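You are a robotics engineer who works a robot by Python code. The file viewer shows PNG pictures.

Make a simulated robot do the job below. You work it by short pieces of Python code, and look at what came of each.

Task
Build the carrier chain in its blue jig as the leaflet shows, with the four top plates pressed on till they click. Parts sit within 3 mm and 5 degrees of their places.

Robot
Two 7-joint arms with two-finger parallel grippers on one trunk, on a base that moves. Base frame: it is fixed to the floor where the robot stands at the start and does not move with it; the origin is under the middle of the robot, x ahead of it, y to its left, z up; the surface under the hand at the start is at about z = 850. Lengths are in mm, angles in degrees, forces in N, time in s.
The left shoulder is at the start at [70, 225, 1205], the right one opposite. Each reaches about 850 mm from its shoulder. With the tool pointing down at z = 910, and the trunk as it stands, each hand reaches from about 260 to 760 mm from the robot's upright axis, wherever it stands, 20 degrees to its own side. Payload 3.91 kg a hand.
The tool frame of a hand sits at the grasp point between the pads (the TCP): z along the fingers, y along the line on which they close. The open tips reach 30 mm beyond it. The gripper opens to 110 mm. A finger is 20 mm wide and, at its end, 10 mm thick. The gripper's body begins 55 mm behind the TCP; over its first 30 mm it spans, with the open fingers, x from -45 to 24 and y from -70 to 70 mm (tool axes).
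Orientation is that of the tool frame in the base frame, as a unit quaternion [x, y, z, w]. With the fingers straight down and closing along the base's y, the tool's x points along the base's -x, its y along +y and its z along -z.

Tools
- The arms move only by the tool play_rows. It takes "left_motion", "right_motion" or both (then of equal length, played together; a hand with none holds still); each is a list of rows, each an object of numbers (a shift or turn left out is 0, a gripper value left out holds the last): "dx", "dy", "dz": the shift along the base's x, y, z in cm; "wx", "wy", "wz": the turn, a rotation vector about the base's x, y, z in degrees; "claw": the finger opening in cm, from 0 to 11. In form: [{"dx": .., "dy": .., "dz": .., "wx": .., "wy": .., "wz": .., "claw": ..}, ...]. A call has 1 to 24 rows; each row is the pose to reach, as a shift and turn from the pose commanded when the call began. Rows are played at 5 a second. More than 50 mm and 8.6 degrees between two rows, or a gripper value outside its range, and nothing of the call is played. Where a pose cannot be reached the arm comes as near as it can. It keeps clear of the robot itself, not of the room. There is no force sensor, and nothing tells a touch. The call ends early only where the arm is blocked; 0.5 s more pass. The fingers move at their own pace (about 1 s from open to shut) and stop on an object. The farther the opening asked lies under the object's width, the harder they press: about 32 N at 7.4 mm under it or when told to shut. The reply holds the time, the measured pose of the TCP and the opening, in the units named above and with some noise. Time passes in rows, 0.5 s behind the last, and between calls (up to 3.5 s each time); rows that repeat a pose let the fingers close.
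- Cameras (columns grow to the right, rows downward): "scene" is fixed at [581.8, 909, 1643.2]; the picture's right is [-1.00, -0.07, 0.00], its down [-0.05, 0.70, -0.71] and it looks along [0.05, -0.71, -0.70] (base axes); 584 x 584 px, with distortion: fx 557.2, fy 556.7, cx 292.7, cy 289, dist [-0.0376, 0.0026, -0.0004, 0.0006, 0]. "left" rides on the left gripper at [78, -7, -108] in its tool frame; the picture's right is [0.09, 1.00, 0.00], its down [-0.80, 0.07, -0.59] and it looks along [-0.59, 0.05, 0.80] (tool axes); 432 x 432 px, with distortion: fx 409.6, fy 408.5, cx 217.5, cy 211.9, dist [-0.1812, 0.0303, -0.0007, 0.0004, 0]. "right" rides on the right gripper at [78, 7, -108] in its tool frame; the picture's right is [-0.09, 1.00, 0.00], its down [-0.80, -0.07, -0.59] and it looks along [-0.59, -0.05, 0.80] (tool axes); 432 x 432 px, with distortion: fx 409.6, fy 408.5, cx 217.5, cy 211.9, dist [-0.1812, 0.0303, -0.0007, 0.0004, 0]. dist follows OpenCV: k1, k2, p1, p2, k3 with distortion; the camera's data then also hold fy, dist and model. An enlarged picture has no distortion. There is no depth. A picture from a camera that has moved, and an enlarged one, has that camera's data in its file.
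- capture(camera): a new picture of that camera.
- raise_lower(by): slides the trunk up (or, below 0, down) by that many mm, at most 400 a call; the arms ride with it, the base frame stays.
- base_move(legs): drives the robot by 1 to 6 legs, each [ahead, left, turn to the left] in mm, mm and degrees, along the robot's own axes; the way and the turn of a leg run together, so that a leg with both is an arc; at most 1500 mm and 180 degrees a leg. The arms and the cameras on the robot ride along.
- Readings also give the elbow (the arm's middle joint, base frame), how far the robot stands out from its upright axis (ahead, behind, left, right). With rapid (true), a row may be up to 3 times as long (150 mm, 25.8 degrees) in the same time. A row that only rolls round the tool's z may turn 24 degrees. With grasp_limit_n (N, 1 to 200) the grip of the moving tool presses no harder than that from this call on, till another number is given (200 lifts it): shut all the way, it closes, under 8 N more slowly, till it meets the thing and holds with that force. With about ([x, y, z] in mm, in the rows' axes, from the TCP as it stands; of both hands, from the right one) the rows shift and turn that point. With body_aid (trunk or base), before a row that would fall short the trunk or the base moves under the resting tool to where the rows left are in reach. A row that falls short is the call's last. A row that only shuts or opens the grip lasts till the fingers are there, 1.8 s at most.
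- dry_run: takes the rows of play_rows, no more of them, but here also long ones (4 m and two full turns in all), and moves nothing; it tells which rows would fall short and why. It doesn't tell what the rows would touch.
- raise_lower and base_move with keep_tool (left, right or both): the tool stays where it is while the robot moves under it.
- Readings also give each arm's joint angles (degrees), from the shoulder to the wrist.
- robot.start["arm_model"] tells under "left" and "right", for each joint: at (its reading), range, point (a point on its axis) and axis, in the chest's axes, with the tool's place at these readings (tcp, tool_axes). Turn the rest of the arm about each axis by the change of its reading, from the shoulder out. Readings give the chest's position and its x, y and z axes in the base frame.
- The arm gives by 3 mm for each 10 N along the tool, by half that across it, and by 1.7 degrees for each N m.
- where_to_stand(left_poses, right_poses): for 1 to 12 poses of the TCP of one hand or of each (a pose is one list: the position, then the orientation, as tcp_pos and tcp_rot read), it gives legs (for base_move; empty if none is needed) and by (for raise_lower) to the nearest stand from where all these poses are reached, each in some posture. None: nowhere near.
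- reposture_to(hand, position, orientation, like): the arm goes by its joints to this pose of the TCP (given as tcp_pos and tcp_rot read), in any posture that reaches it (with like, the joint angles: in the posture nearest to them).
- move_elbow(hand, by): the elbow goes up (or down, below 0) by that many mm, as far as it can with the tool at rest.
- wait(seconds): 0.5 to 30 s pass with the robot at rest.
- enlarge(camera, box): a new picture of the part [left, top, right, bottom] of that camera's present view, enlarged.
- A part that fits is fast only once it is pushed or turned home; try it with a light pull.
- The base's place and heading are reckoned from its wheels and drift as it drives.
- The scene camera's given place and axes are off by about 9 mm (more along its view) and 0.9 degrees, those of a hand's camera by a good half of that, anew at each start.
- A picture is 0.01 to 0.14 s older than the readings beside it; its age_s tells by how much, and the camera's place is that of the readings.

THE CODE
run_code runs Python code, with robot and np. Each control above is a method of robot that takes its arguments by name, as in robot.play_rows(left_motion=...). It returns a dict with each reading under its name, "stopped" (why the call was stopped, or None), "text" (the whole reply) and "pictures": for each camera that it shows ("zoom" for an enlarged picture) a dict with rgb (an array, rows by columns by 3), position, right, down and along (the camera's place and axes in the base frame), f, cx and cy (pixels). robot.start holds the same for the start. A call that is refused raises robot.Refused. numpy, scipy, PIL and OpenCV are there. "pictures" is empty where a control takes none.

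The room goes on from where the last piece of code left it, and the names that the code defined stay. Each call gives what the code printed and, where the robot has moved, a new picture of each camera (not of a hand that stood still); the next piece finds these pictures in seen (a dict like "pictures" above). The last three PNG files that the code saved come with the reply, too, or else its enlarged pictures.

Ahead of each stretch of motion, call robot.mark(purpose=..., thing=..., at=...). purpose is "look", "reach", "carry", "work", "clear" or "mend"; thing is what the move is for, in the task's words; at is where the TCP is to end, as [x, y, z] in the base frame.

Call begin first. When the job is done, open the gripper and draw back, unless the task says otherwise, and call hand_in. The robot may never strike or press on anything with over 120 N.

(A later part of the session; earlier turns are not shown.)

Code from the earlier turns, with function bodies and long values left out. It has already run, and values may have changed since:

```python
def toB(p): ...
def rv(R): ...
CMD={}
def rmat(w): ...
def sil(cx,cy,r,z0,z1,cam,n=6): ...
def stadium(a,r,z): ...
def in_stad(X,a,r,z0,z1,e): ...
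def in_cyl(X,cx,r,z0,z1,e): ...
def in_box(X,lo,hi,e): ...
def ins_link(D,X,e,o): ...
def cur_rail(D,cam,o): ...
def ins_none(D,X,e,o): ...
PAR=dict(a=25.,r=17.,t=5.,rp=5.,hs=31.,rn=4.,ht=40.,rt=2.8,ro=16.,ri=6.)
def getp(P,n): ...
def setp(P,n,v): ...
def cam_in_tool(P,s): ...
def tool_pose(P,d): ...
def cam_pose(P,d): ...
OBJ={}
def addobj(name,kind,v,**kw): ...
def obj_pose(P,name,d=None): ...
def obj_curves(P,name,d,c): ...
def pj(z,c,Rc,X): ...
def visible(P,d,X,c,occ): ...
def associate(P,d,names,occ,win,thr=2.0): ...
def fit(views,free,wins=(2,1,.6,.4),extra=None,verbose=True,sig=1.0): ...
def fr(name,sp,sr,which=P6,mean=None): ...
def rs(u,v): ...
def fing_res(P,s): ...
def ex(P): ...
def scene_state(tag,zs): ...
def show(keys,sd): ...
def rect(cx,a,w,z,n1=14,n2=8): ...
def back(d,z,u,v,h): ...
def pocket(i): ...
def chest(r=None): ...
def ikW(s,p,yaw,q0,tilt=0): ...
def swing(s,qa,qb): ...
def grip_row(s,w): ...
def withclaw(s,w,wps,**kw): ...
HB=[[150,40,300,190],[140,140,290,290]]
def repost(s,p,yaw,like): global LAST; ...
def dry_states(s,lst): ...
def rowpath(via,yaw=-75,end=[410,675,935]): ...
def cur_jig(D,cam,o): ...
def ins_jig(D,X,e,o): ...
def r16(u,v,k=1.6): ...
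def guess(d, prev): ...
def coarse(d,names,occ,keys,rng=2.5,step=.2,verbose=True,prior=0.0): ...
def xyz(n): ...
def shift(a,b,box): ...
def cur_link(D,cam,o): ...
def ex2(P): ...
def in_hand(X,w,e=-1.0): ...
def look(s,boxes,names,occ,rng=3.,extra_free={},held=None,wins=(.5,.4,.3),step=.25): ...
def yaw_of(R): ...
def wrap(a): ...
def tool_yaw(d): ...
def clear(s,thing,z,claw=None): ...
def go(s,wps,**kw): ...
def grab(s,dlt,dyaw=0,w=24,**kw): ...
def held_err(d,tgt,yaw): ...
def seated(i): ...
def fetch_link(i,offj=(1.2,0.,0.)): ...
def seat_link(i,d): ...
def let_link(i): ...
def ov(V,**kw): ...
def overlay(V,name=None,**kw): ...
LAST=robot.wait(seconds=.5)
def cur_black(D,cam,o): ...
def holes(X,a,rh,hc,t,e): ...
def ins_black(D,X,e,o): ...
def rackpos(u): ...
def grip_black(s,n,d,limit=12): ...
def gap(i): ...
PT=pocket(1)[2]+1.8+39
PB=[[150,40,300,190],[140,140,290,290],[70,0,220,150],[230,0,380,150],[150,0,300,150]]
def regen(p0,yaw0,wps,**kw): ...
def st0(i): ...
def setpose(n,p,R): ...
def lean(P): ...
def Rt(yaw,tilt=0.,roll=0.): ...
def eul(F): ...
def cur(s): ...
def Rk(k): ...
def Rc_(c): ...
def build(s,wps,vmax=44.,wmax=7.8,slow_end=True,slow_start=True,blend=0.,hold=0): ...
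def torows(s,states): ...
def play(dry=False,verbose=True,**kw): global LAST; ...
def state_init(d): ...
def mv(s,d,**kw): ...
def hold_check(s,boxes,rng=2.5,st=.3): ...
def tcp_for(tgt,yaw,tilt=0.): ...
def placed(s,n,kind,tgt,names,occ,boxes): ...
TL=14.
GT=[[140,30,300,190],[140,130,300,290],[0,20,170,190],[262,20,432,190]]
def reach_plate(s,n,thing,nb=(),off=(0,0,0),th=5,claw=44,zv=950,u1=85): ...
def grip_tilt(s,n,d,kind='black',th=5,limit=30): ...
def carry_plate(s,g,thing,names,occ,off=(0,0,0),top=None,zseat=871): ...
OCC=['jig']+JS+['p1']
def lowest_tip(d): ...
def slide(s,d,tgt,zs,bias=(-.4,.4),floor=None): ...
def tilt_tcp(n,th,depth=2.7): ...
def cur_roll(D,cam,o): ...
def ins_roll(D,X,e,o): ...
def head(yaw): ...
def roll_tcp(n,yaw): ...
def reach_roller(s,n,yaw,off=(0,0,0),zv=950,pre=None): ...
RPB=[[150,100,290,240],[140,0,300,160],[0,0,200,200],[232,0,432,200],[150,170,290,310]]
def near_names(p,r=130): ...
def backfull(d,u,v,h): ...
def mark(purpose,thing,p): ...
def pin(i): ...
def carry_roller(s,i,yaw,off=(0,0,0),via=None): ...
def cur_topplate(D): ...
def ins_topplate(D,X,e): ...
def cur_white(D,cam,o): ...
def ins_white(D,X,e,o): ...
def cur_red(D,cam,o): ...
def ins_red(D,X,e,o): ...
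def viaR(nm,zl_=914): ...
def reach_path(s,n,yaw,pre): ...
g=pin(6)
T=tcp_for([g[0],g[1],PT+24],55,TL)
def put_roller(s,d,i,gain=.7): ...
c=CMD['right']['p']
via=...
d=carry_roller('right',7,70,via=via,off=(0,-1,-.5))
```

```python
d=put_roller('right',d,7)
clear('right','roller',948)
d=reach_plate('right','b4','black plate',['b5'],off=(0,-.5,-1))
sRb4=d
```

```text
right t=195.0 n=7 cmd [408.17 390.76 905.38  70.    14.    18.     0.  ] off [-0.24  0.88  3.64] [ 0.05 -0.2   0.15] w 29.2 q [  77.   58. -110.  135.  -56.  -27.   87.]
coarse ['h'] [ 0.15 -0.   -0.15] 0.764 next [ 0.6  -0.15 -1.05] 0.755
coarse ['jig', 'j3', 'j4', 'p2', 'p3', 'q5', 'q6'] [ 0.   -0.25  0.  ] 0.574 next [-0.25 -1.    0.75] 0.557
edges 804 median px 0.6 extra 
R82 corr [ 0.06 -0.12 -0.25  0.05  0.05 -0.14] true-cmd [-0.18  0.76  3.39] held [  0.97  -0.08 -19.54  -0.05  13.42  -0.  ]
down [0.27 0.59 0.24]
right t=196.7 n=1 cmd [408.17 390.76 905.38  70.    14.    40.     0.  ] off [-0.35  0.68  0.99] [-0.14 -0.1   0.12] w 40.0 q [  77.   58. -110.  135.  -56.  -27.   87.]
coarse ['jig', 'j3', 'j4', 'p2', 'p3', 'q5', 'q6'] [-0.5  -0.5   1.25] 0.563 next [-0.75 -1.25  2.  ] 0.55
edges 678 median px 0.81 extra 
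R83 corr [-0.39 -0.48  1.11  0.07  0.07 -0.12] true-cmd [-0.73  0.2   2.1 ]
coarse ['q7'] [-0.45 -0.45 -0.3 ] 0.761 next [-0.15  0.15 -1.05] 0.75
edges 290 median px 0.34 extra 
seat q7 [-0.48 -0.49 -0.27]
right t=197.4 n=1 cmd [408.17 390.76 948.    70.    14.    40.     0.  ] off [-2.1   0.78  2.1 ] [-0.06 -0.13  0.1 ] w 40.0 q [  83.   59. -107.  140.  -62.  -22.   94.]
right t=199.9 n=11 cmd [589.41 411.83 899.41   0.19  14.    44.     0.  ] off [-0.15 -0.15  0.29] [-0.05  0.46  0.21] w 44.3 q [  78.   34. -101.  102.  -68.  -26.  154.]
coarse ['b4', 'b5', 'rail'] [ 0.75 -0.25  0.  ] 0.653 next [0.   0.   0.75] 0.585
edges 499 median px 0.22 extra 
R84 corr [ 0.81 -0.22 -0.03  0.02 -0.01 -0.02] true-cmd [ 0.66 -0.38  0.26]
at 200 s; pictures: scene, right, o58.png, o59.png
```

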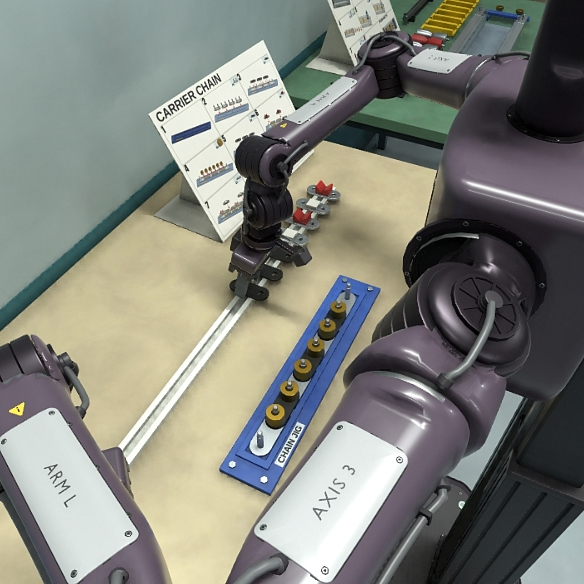

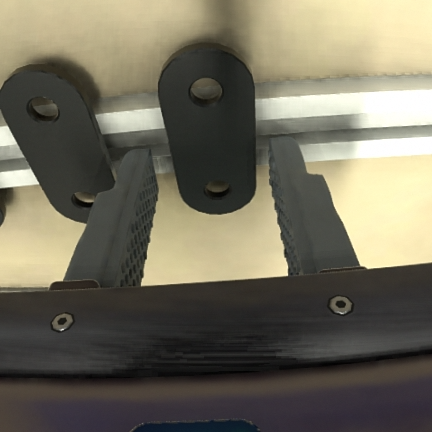

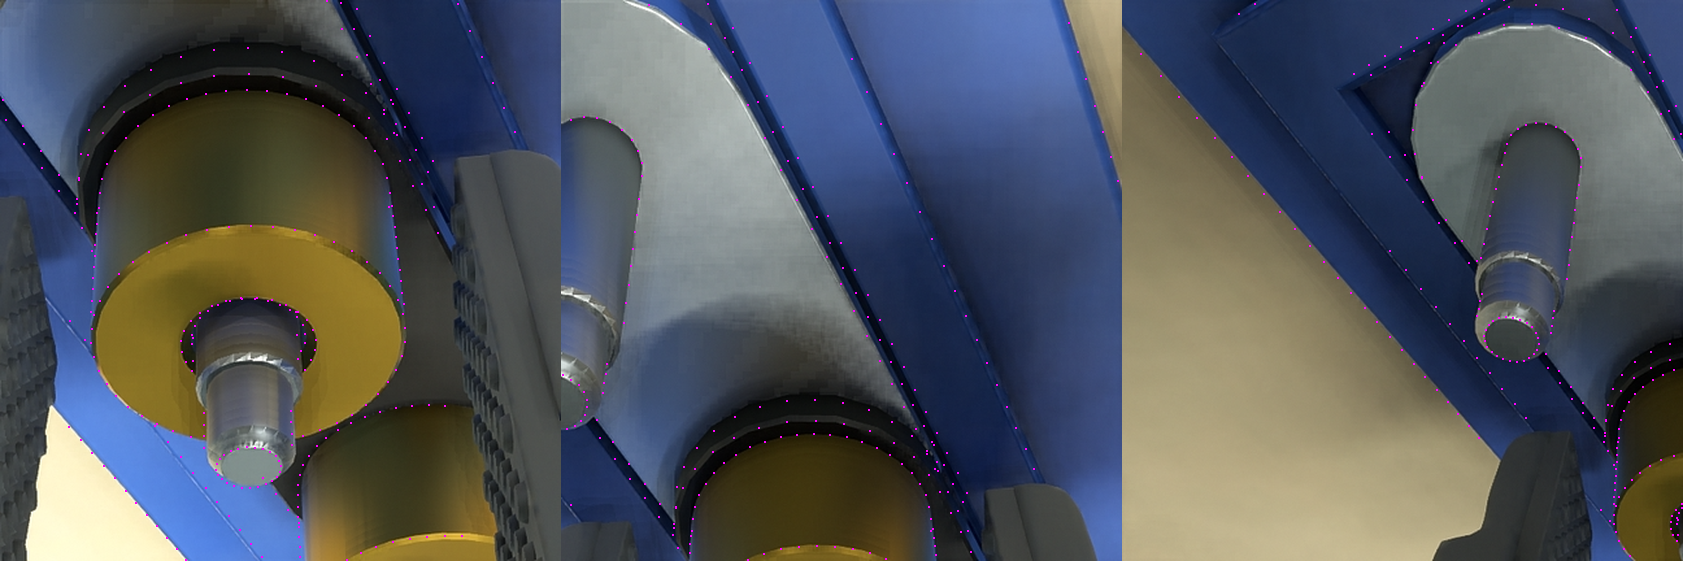

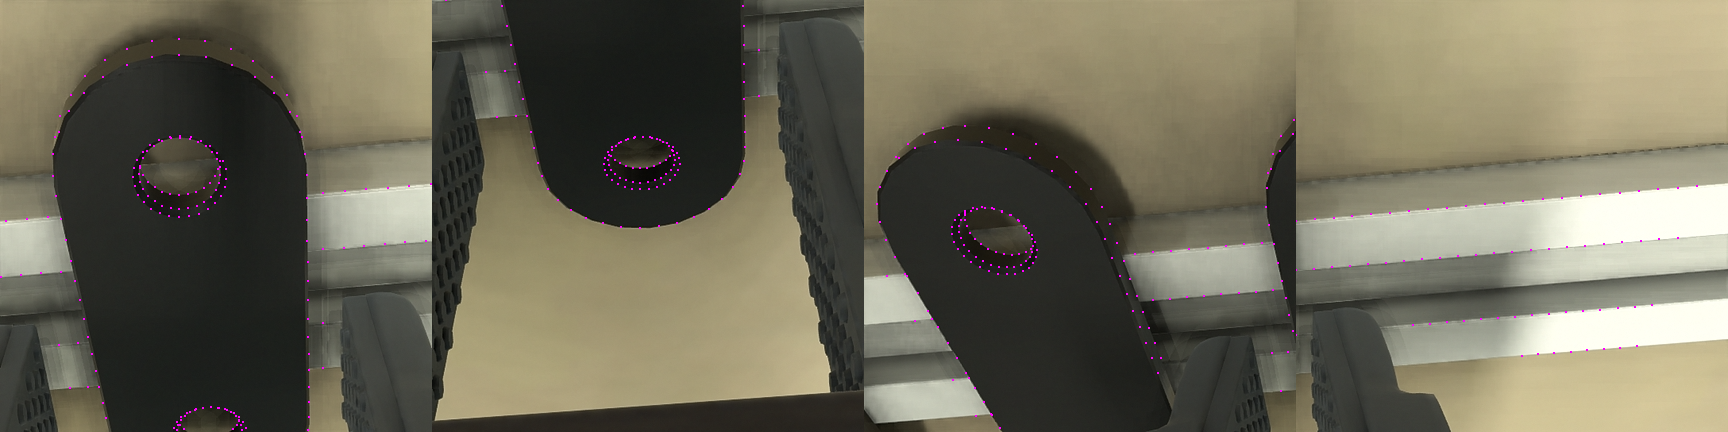

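```python
def mir(B): return [[432-b[2],b[1],432-b[0],b[3]] for b in B]
HB=mir(HB);PB=mir(PB);GT=mir(GT)
d=grip_tilt('right','b4',d)
def carry_plate(s,g,thing,off=(0,0,0),top=None,zseat=895,zl=912):
    yw=90.15;top=top or PT+9
    T=tcp_for([g[0],g[1],top],yw,CMD[s]['tilt'])+off;mark('carry',thing,[T[0],T[1],T[2]-top+zseat]);c=CMD[s]['p'];v=T-c
    go(s,[dict(p=[c[0]+.02*v[0],c[1]+.02*v[1],zl],blend=10),dict(p=[500,c[1]+.45*v[1],zl+8],yaw=yw*.45,blend=30),dict(p=[465,c[1]+.8*v[1],T[2]+7],yaw=yw*.8,blend=20),dict(p=[T[0]+5,T[1],T[2]+7],yaw=yw*.99,blend=4),dict(p=T,yaw=yw)],vmax=32,wmax=7.5)
    if LAST[s+'_gripper_width']<CMD[s]['claw']+4: raise RuntimeError('lost it')
    nm=near_names(g,150);d=look(s,PB,nm,['h']+nm,held='h')
    e=held_err(d,g,PAR['jig.rz']);print(e,'tilt',rv(obj_pose(PAR,'h',d)[1]@rmat([0,0,-yw])));ov(d['V'],sc=1.3,cols=3);return d
d=carry_plate('right',gap(1),'black plate',off=(0,-.5,0))
```

```text
grasp step [-0.59  0.85 -8.96] -0.2715103036209001
right t=201.3 n=4 cmd [588.82 412.67 890.45  -0.08  14.    20.     0.  ] off [-1.11  0.47  1.04] [0.02 0.24 0.22] w 33.7 q [  77.   34. -102.  101.  -67.  -27.  154.]
expected [ -4.21   0.   -24.2 ]
coarse ['h'] [ 0.3 -0.1  0.1] 0.627 next [ 0.7 -0.1 -0.9] 0.572
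edges 188 median px 0.21 extra 
held [ -3.79  -0.1  -24.36  -0.01  13.87   0.03]
right t=204.7 n=15 cmd [409.59 619.51 938.26  90.15  14.    20.     0.  ] off [-1.08  0.54  2.63] [-0.   0.   0.3] w 33.7 q [  83.    6. -103.  111.  -65.  -15.  102.]
coarse ['h'] [-0. -0. -0.] 0.706 next [-0.45 -0.    0.9 ] 0.656
coarse ['jig', 'j1', 'j2', 'p1', 'p2', 'q2', 'q3', 'q4', 'q5'] [-0.75 -0.75  0.5 ] 0.674 next [-0.75 -1.25  1.5 ] 0.655
edges 1060 median px 0.41 extra 
R86 corr [-0.91 -0.57  0.23 -0.02 -0.11 -0.12] true-cmd [-1.98 -0.03  2.86] held [ -3.76  -0.1  -24.46  -0.03  13.82   0.06]
(array([  1.95,   0.49, -52.57]), np.float64(-0.22529192661350805)) tilt [ 0.16 -0.13  0.24]
at 205 s; pictures: scene, right, o60.png, o61.png
```

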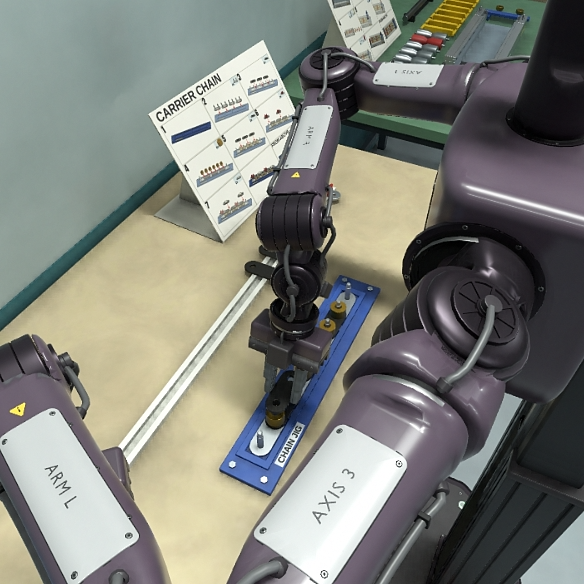

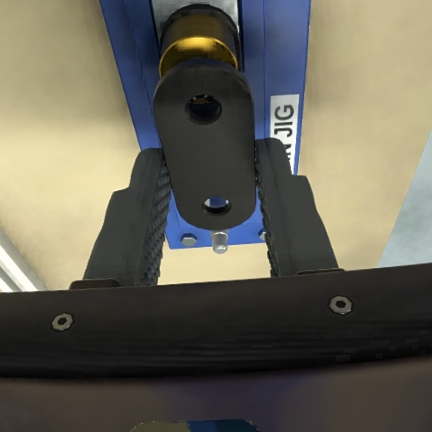

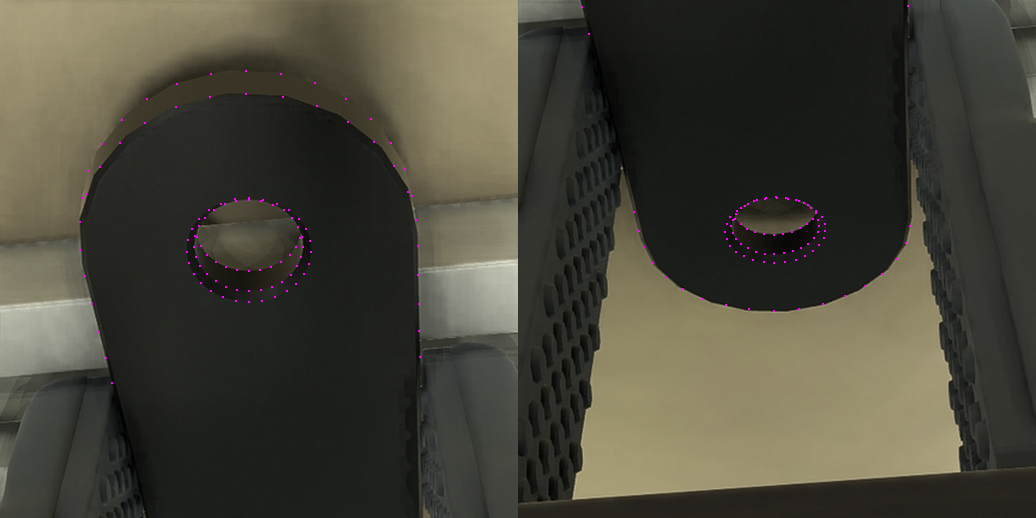

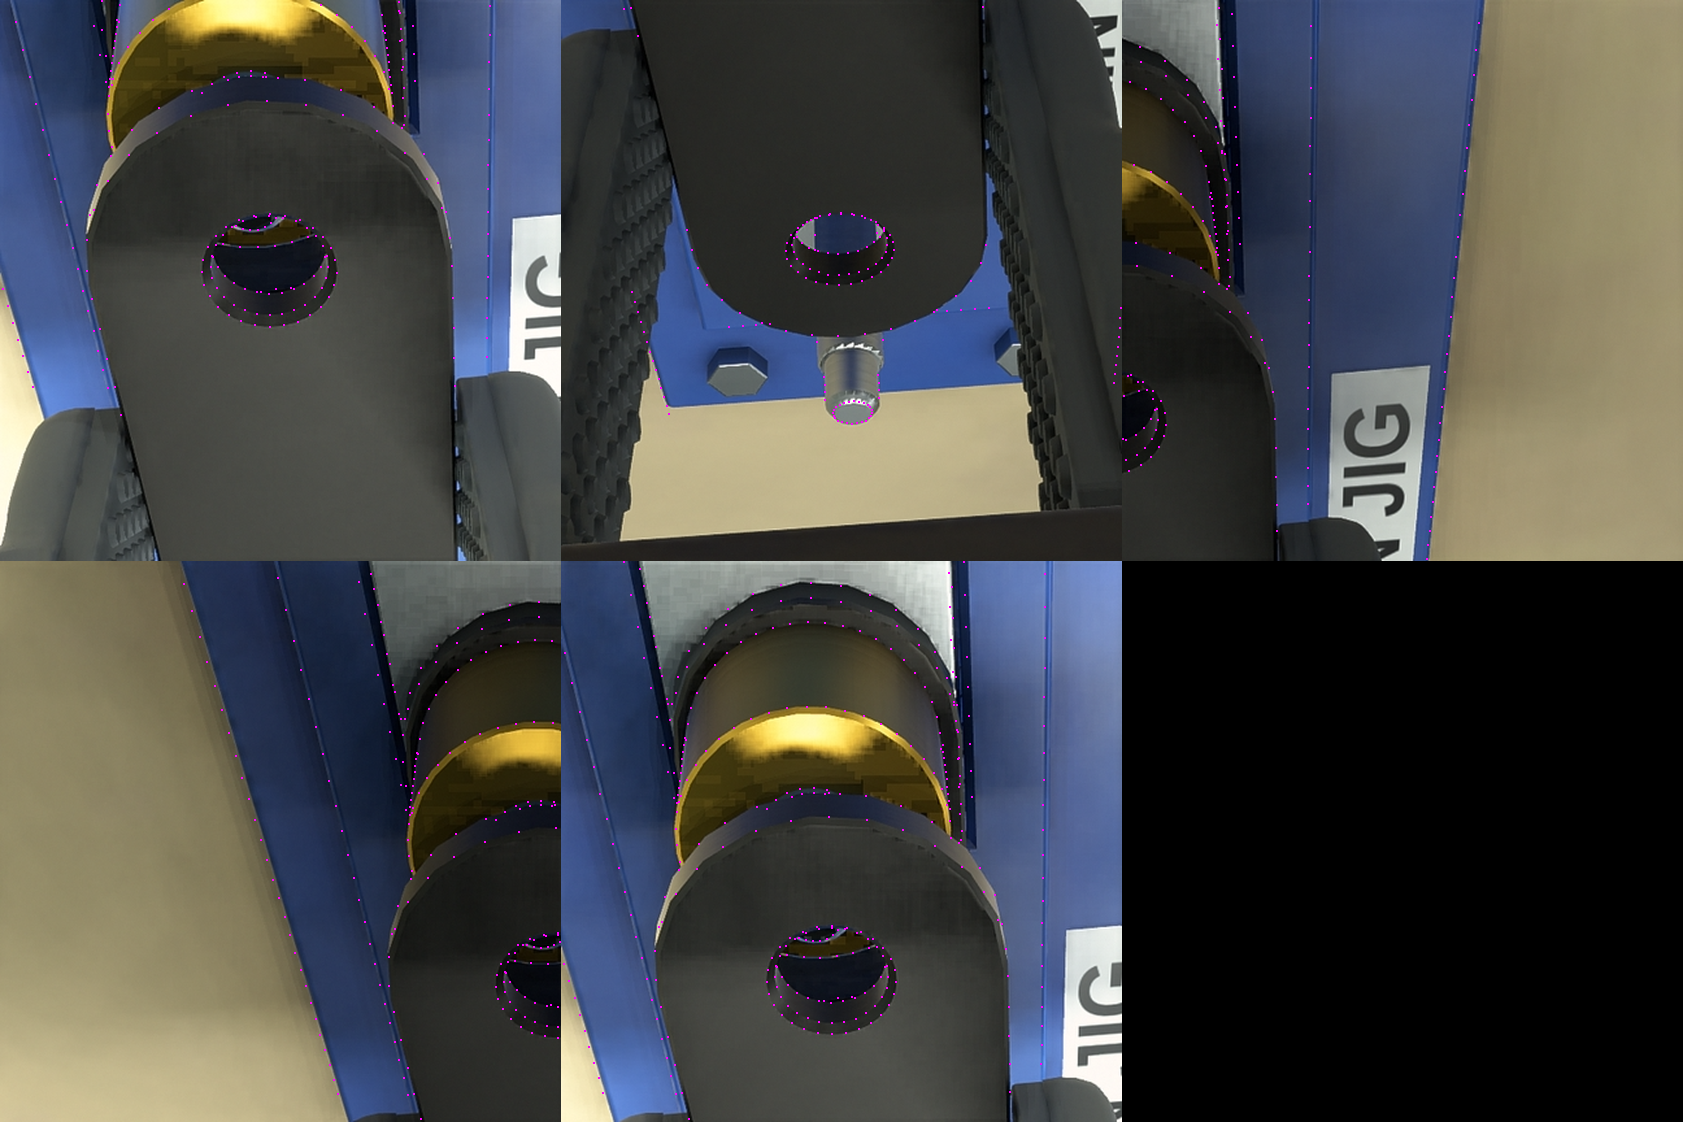

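```python
import inspect
print(CMD)
print(OCC)
print(held_err(d,gap(1),90.16))
```

```text
{'left': {'p': array([ 500.,  930., 1000.]), 'yaw': np.float64(-45.0), 'tilt': np.float64(0.0), 'claw': np.float64(40.0), 'roll': np.float64(0.0)}, 'right': {'p': array([409.59, 619.51, 938.26]), 'yaw': np.float64(90.15), 'tilt': np.float64(14.0), 'claw': np.float64(20.0), 'roll': np.float64(0.0)}}
['jig', 'j1', 'j2', 'j3', 'j4', 'p1', 'p2', 'p3', 'q2', 'q3', 'q4', 'q5', 'q6', 'q7']
(array([  1.95,   0.49, -52.57]), np.float64(-0.22649657071399076))
at 205 s; pictures: none, as the robot has not moved
```

```python
tgt=gap(1)+[0,0,31.4]
print('lowest tip',lowest_tip(d))
r=slide('right',d,tgt,(-1,-3,-6,-11,-16),bias=(-.5,0))
nm=near_names(tgt,150);d=look('right',PB,nm,['h']+nm,held='h');print(held_err(d,tgt,PAR['jig.rz']),'tilt',rv(obj_pose(PAR,'h',d)[1]@rmat([0,0,-90.15])));ov(d['V'],sc=1.3,cols=3)
```

```text
lowest tip 908.6806262240567
slide [1.45 0.49 0.  ] -20.974364631956224
right t=206.2 n=6 cmd [411.04 620.   917.29  89.92  14.    20.     0.  ] off [-0.23  1.55  2.53] [-0.06  0.07  0.04] w 33.7 q [  81.    5. -106.  109.  -63.  -17.  100.]
coarse ['h'] [-0.   -0.    0.15] 0.697 next [ 0.3 -0.  -0.9] 0.662
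coarse ['jig', 'j1', 'j2', 'p1', 'p2', 'q2', 'q3', 'q4', 'q5'] [-1.   -1.25  0.25] 0.637 next [-1.  -0.5 -0.5] 0.615
edges 972 median px 0.49 extra 
R87 corr [-1.03 -1.15  0.16 -0.07 -0.11 -0.01] true-cmd [-1.26  0.39  2.69] held [ -3.73  -0.09 -24.47  -0.05  13.83   0.09]
(array([-0.2 , -0.4 , -0.03]), np.float64(0.1275195808158145)) tilt [ 0.04 -0.09 -0.12]
at 206 s; pictures: scene, right, o62.png
```

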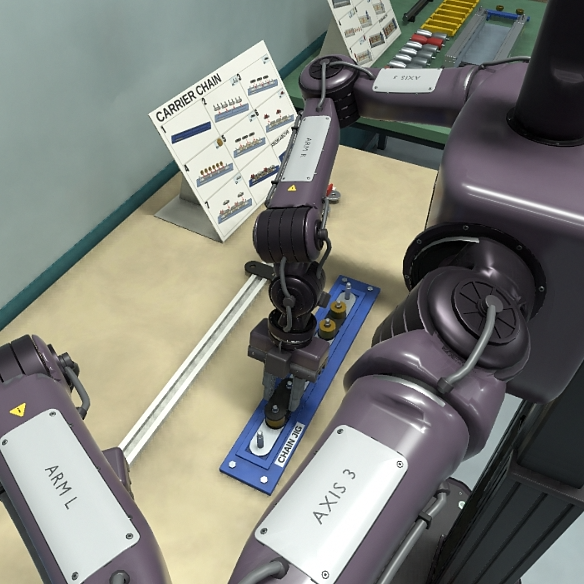

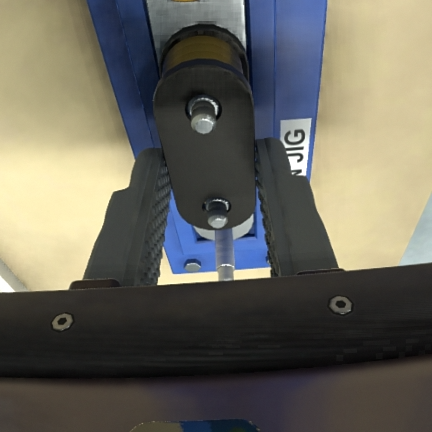

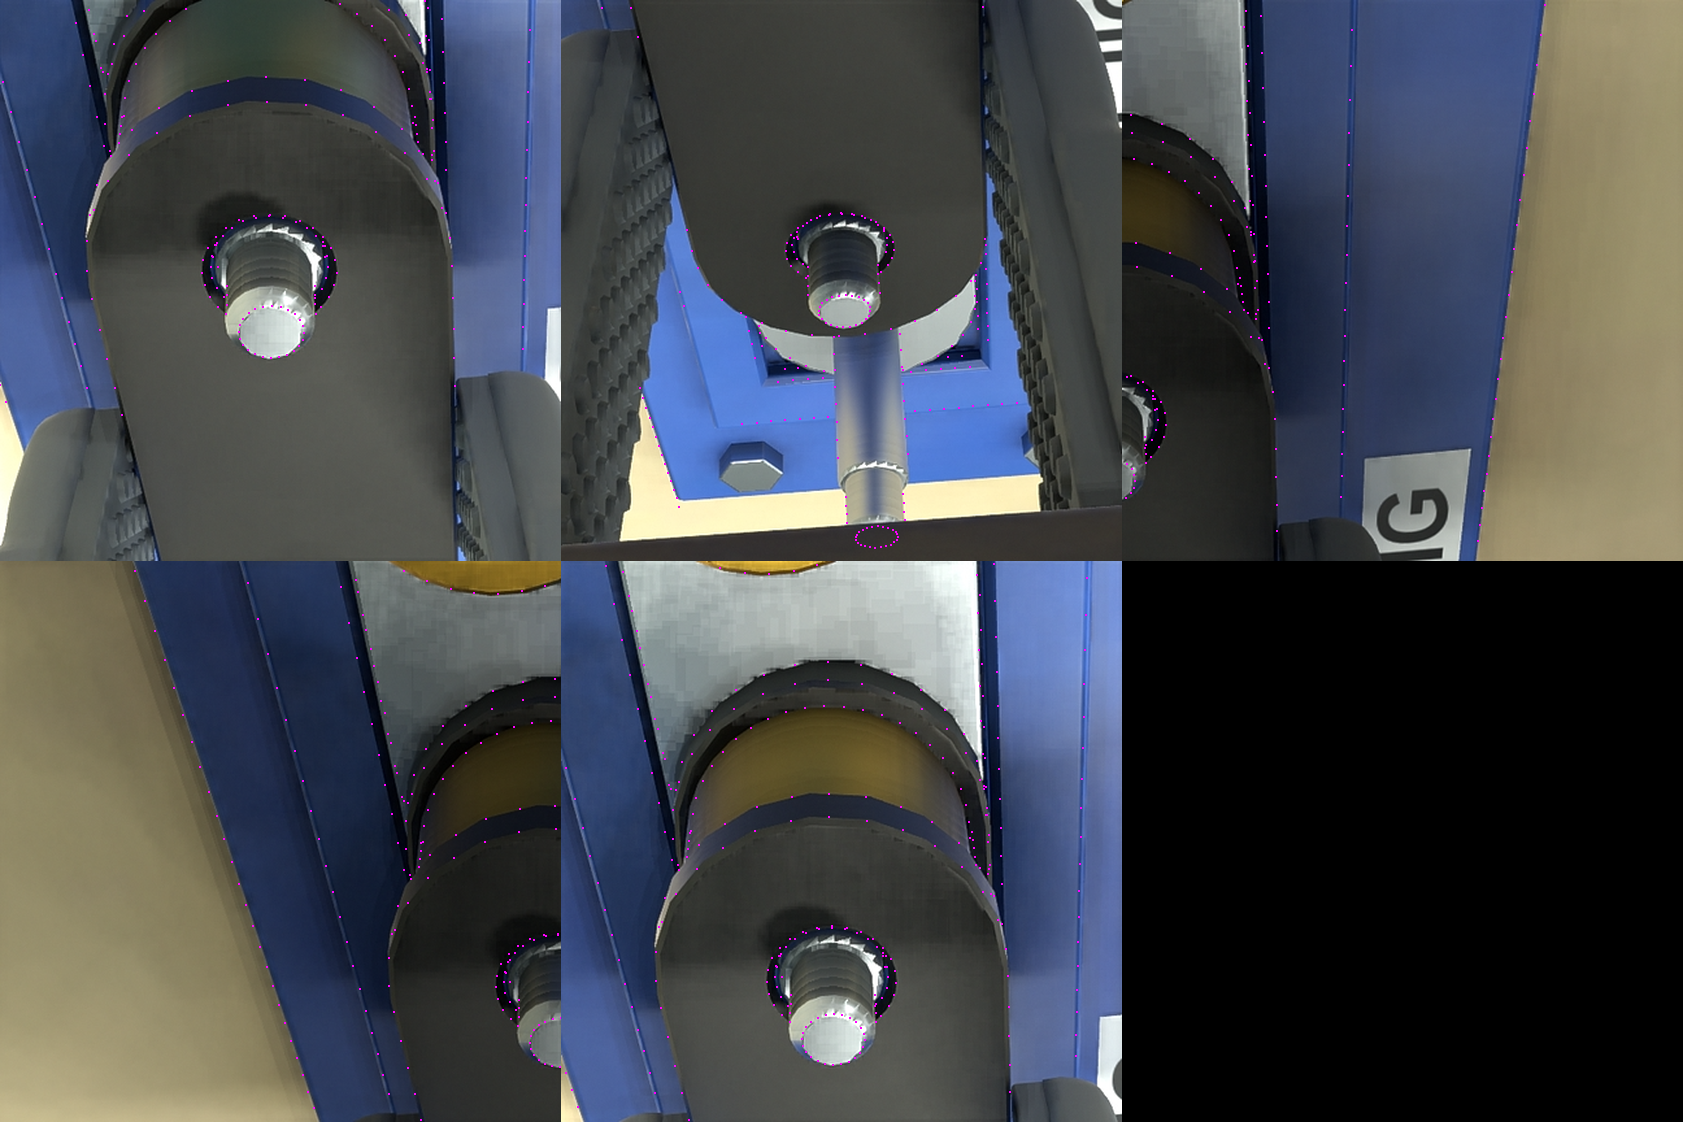

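```python
mark('clear','black plate',[*CMD['right']['p'][:2],948])
r=grip_row('right',44)
nm=near_names(tgt,150)
d=placed('right','s1','black',tgt,nm,nm,PB);OCC.append('s1')
print(OBJ.keys())
for n in ['b5','b6','t1','t2','t3','t4']:print(n,OBJ[n].get('kind'),getp(PAR,n+'.'))
```

```text
coarse ['jig', 'j1', 'j2', 'p1', 'p2', 'q2', 'q3', 'q4', 'q5'] [-1.   -1.25  0.25] 0.648 next [-1.  -0.5 -0.5] 0.627
edges 676 median px 0.85 extra 
R88 corr [-1.06 -1.17  0.21 -0.07 -0.1  -0.02] true-cmd [-1.29  0.37  2.75]
coarse ['s1'] [ 0.15  0.45 -0.  ] 0.702 next [-0.   -0.15  0.9 ] 0.667
edges 305 median px 0.22 extra 
seat s1 [0.17 0.4  0.06] [ 0.04 -0.24 90.03]
dict_keys(['k1', 'k2', 'k3', 'k4', 'rail', 'jig', 'h', 'j1', 'j2', 'j3', 'j4', 'b1', 'b2', 'b3', 'b4', 'b5', 'b6', 'p1', 'p2', 'p3', 'r1', 'r2', 'r3', 'r4', 'r5', 'r6', 'q2', 'q3', 'q4', 't1', 't2', 't3', 't4', 'q5', 'q6', 'q7', 's1'])
b5 black [591.42 352.27   0.     0.     0.     0.16]
b6 black [591.61 292.25   0.     0.     0.     0.16]
t1 white [591.89 232.19   0.     0.     0.     0.28]
t2 red [592.08 172.07   0.     0.     0.     0.22]
t3 white [592.34 111.98   0.     0.     0.     0.3 ]
t4 red [592.62  51.89   0.     0.     0.     0.07]
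at 206 s; pictures: o63.png
```

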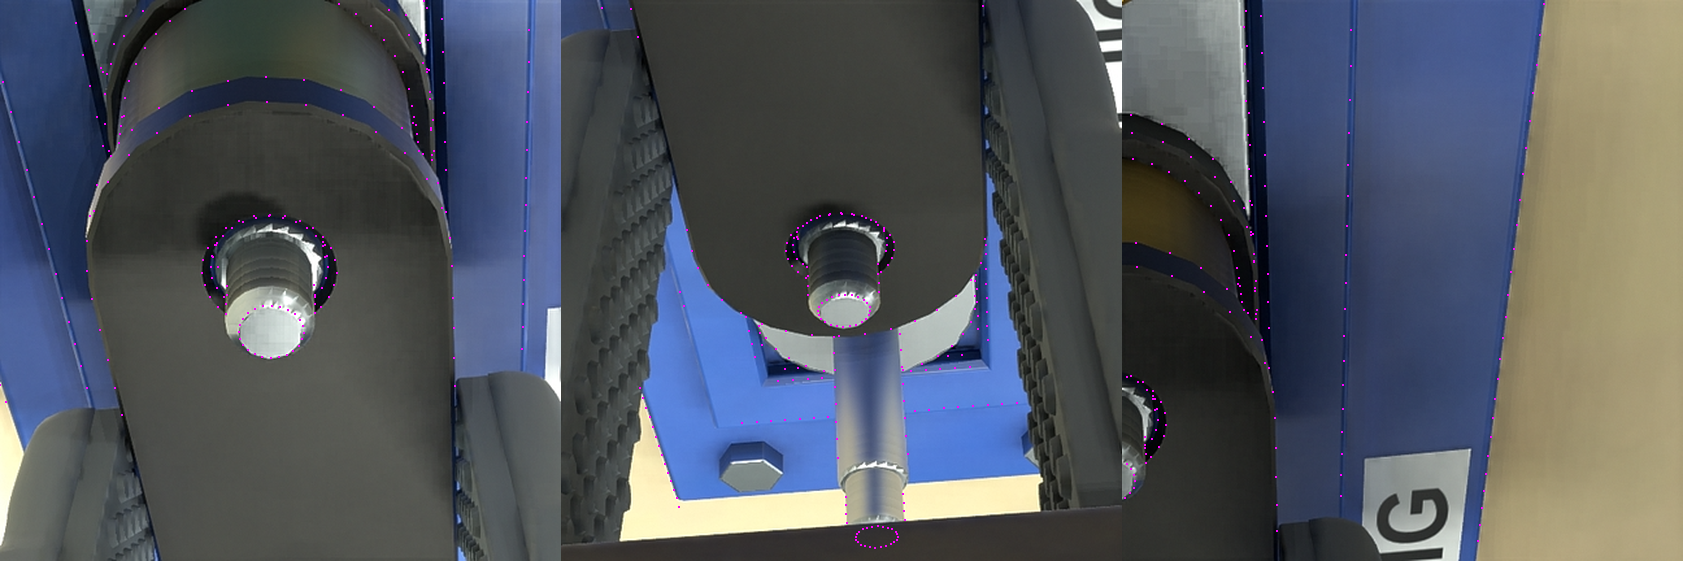

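```python
r=play(right=[grip_row('right',44)])
d=placed('right','s1','black',tgt,nm,nm,PB)
```

```text
right t=207.3 n=1 cmd [411.04 620.   917.29  89.92  14.    44.     0.  ] off [-0.84  0.51  0.02] [-0.2   0.13  0.08] w 43.5 q [  81.    6. -106.  109.  -63.  -17.   99.]
coarse ['jig', 'j1', 'j2', 'p1', 'p2', 'q2', 'q3', 'q4', 'q5'] [ 0.  -0.5  1. ] 0.669 next [0.   0.25 0.25] 0.648
edges 689 median px 0.6 extra 
R89 corr [-0.03 -0.4   0.92 -0.03 -0.13 -0.04] true-cmd [-0.88  0.11  0.93]
coarse ['s1'] [ 0.15  0.45 -0.  ] 0.705 next [ 0.3   1.05 -0.9 ] 0.675
edges 330 median px 0.2 extra 
seat s1 [ 0.23  0.5  -0.13] [ 0.03 -0.3  90.11]
at 207 s; pictures: scene, right, o64.png
```

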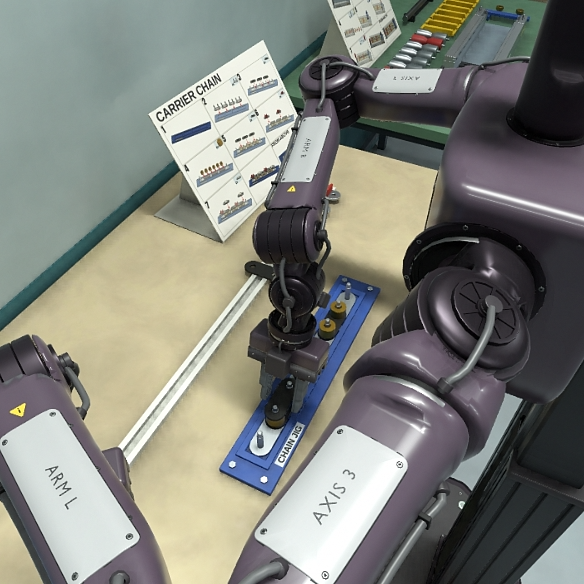

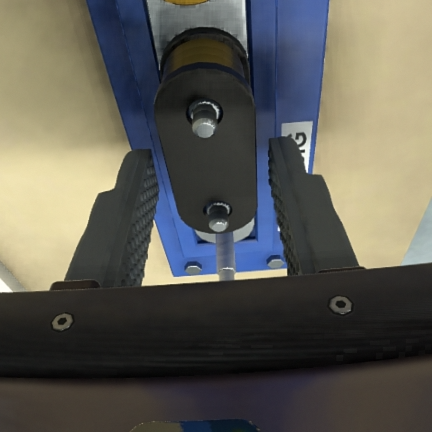

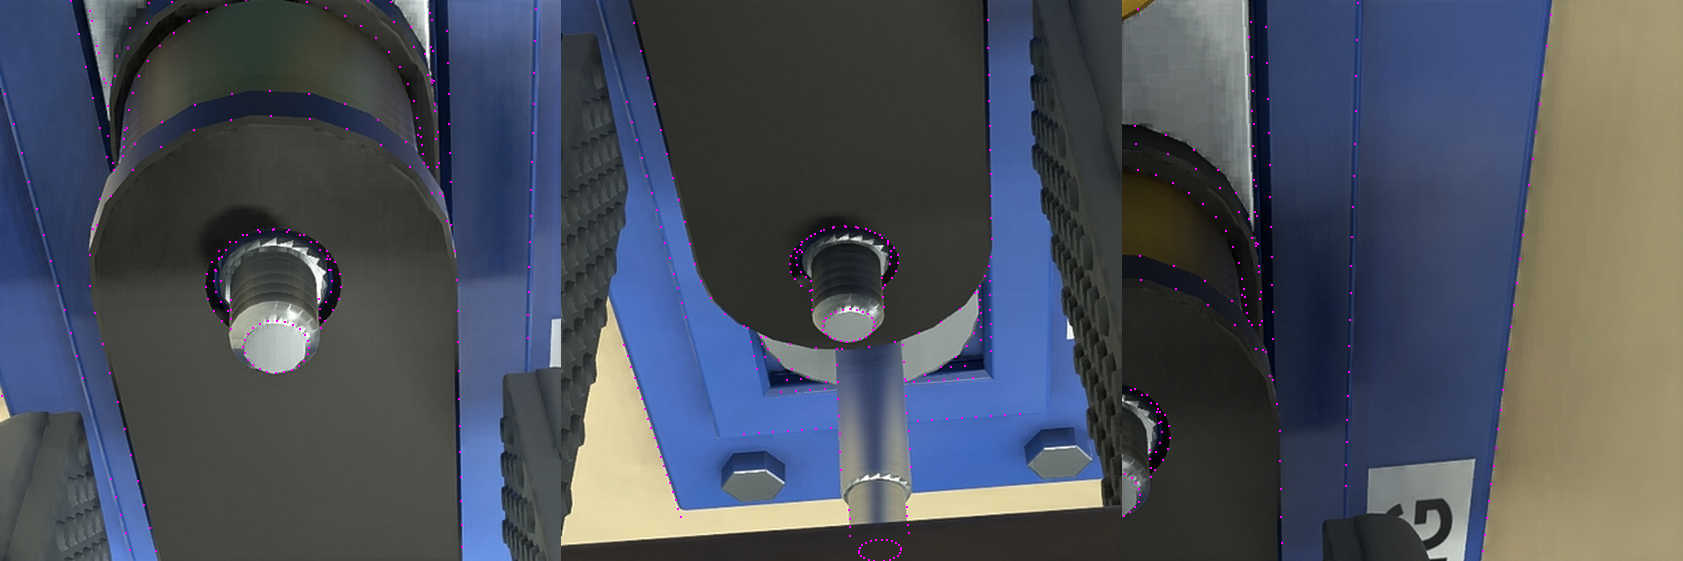

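```python
r=clear('right','black plate',948)
d=reach_plate('right','b5','black plate',['b6'],off=(0,-.5,-1))
```

```text
right t=207.9 n=1 cmd [411.04 620.   948.    89.92  14.    44.     0.  ] off [-0.61  0.73  0.59] [-0.24  0.05  0.01] w 43.5 q [  83.    6. -102.  112.  -67.  -14.  103.]
right t=211.1 n=14 cmd [589.65 351.76 899.41   0.16  14.    44.     0.  ] off [0.16 1.18 0.4 ] [-0.23  0.31  0.2 ] w 43.5 q [  79.   44. -102.  106.  -65.  -25.  147.]
coarse ['b5', 'b6', 'rail'] [ 1.5  -0.25 -0.25] 0.642 next [0.75 0.   0.75] 0.592
edges 507 median px 0.22 extra 
R90 corr [ 1.49 -0.16 -0.09  0.02 -0.   -0.03] true-cmd [1.65 1.02 0.31]
at 211 s; pictures: scene, right, o65.png
```

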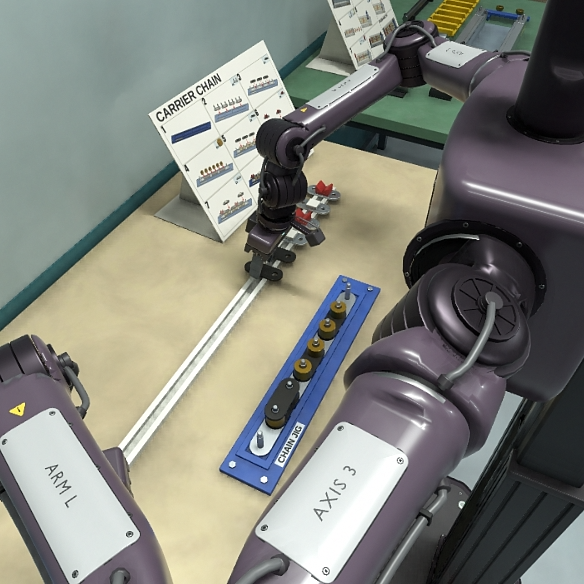

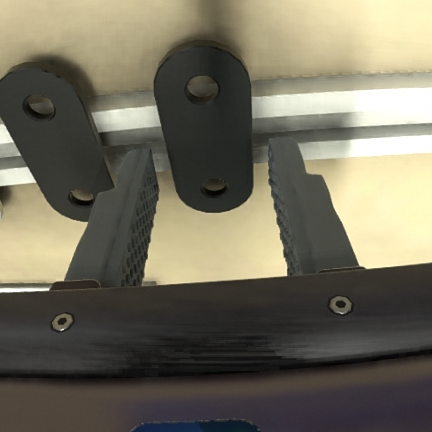

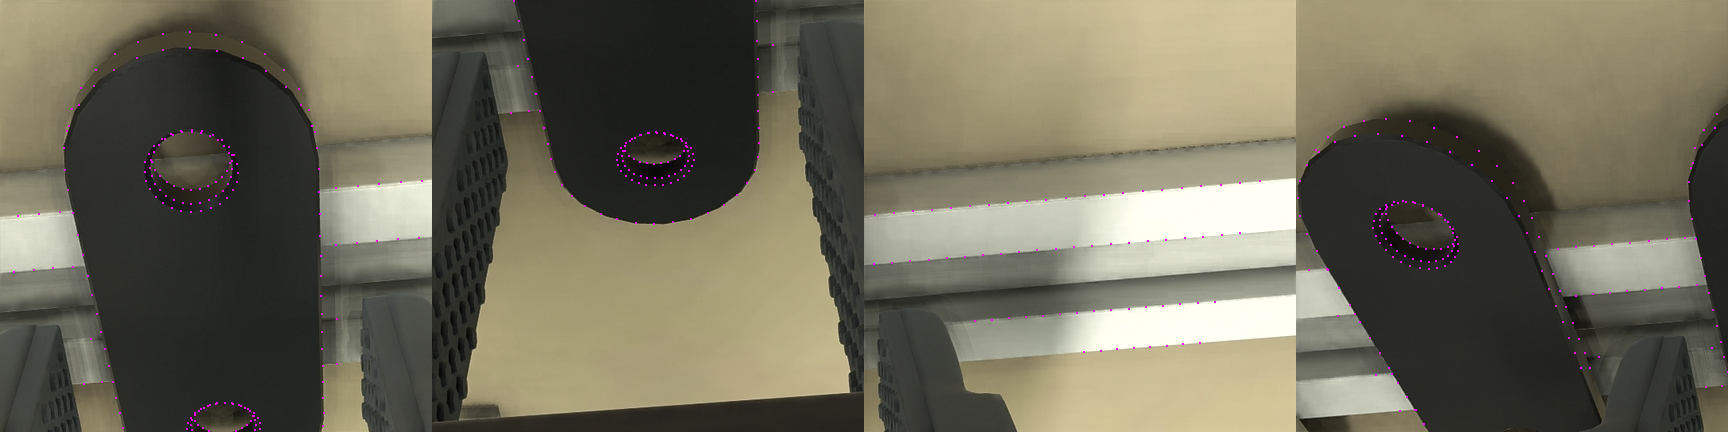

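```python
d=grip_tilt('right','b5',d)
```

```text
grasp step [-1.59 -0.51 -9.01] -0.28174241489909946
right t=212.6 n=4 cmd [588.06 351.26 890.4   -0.12  14.    20.     0.  ] off [-0.33  0.39  0.99] [-0.1  -0.11 -0.  ] w 33.7 q [  78.   45. -103.  105.  -63.  -26.  147.]
expected [ -4.21   0.   -24.2 ]
coarse ['h'] [ 0.5 -0.1 -0.1] 0.641 next [ 1.1 -0.1 -1.1] 0.584
edges 191 median px 0.21 extra 
held [ -3.65  -0.1  -24.34  -0.01  14.05   0.08]
at 213 s; pictures: scene, right, o66.png
```

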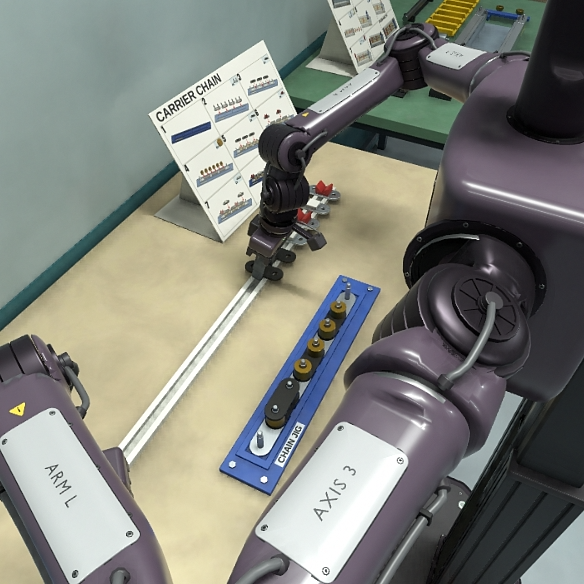

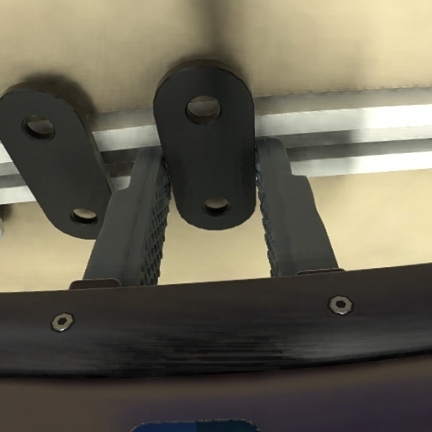

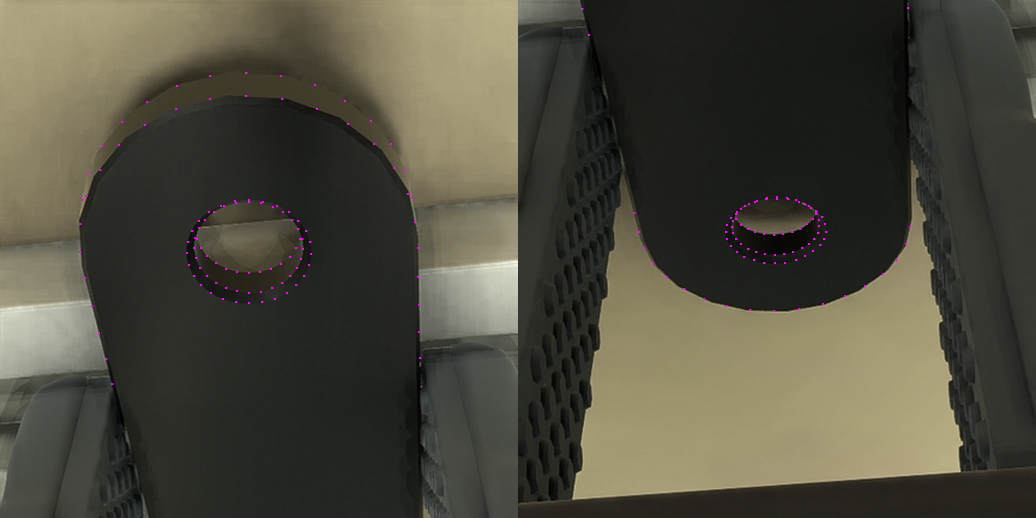

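```python
d=carry_plate('right',gap(2),'black plate',off=(1.2,-.3,-1.5))
```

```text
right t=216.2 n=15 cmd [411.07 519.59 936.71  90.15  14.    20.     0.  ] off [-1.34  1.35  1.67] [0.05 0.01 0.2 ] w 33.7 q [  84.   26. -106.  126.  -63.  -17.   94.]
coarse ['h'] [-0. -0. -0.] 0.694 next [-0.45 -0.    0.9 ] 0.646
coarse ['jig', 'j2', 'j3', 'p1', 'p2', 'p3', 'q2', 'q3', 'q4', 'q5', 'q6', 'q7', 's1'] [0.25 0.   0.25] 0.629 next [ 0.   -0.25  1.25] 0.619
edges 1165 median px 0.44 extra 
R92 corr [ 0.18 -0.17  0.54 -0.02  0.01  0.03] true-cmd [-1.16  1.18  2.21] held [ -3.69  -0.1  -24.27   0.01  14.06   0.08]
(array([ -0.02,  -0.84, -50.58]), np.float64(-0.29936956437646245)) tilt [-0.03  0.04  0.31]
at 216 s; pictures: scene, right, o67.png
```

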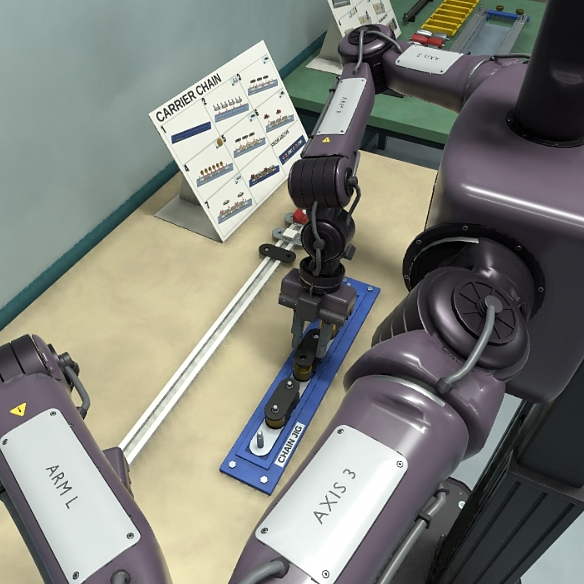

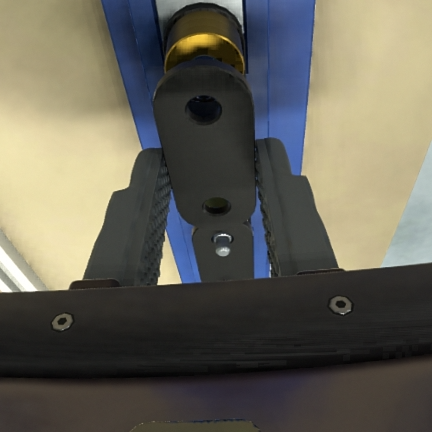

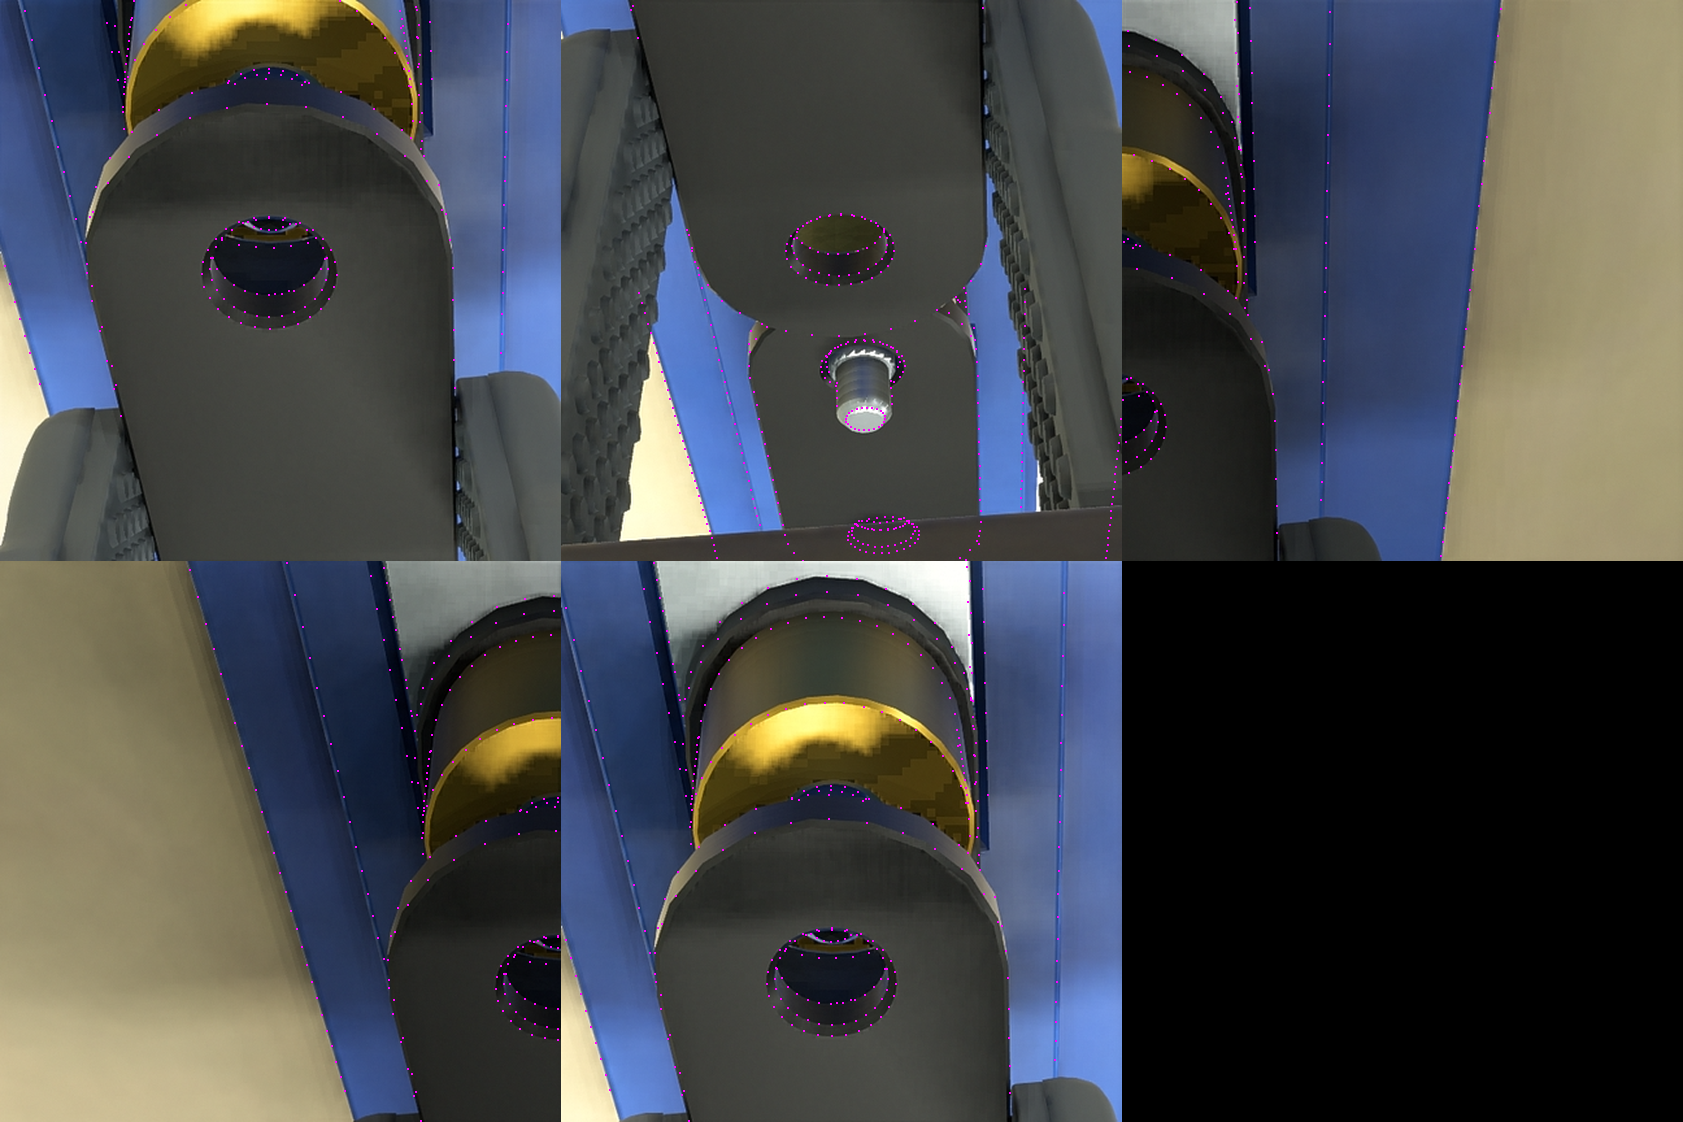

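```python
tgt=gap(2)+[0,0,31.4]
r=slide('right',d,tgt+[0,0,.9],(-2,-6,-11,-16),bias=(-.1,0.1))
nm=near_names(tgt,150);d=look('right',PB,nm,['h']+nm,held='h');print(held_err(d,tgt,PAR['jig.rz']),'tilt',rv(obj_pose(PAR,'h',d)[1]@rmat([0,0,-90.15])));ov(d['V'],sc=1.3,cols=3,sel=[0,1,2])
```

```text
slide [-0.12 -0.74  0.  ] -18.075441676626998
right t=217.5 n=5 cmd [410.95 518.86 918.63  89.85  14.    20.     0.  ] off [-0.46  0.95  1.13] [ 0.32 -0.17  0.37] w 33.7 q [  81.   27. -108.  124.  -61.  -20.   91.]
coarse ['h'] [-0. -0. -0.] 0.725 next [ 0.3  -0.   -1.05] 0.674
coarse ['jig', 'j2', 'j3', 'p1', 'p2', 'p3', 'q2', 'q3', 'q4', 'q5', 'q6', 'q7', 's1'] [-0.5   0.25  0.25] 0.638 next [-0.75 -0.5   1.  ] 0.624
edges 1057 median px 0.55 extra 
R93 corr [-0.51 -0.04  0.53 -0.03  0.13  0.04] true-cmd [-0.97  0.9   1.66] held [ -3.7   -0.1  -24.26   0.04  14.07   0.08]
(array([-0.12,  0.08, -0.57]), np.float64(-0.1791715275653729)) tilt [ 0.22 -0.01  0.19]
at 217 s; pictures: scene, right, o68.png
```

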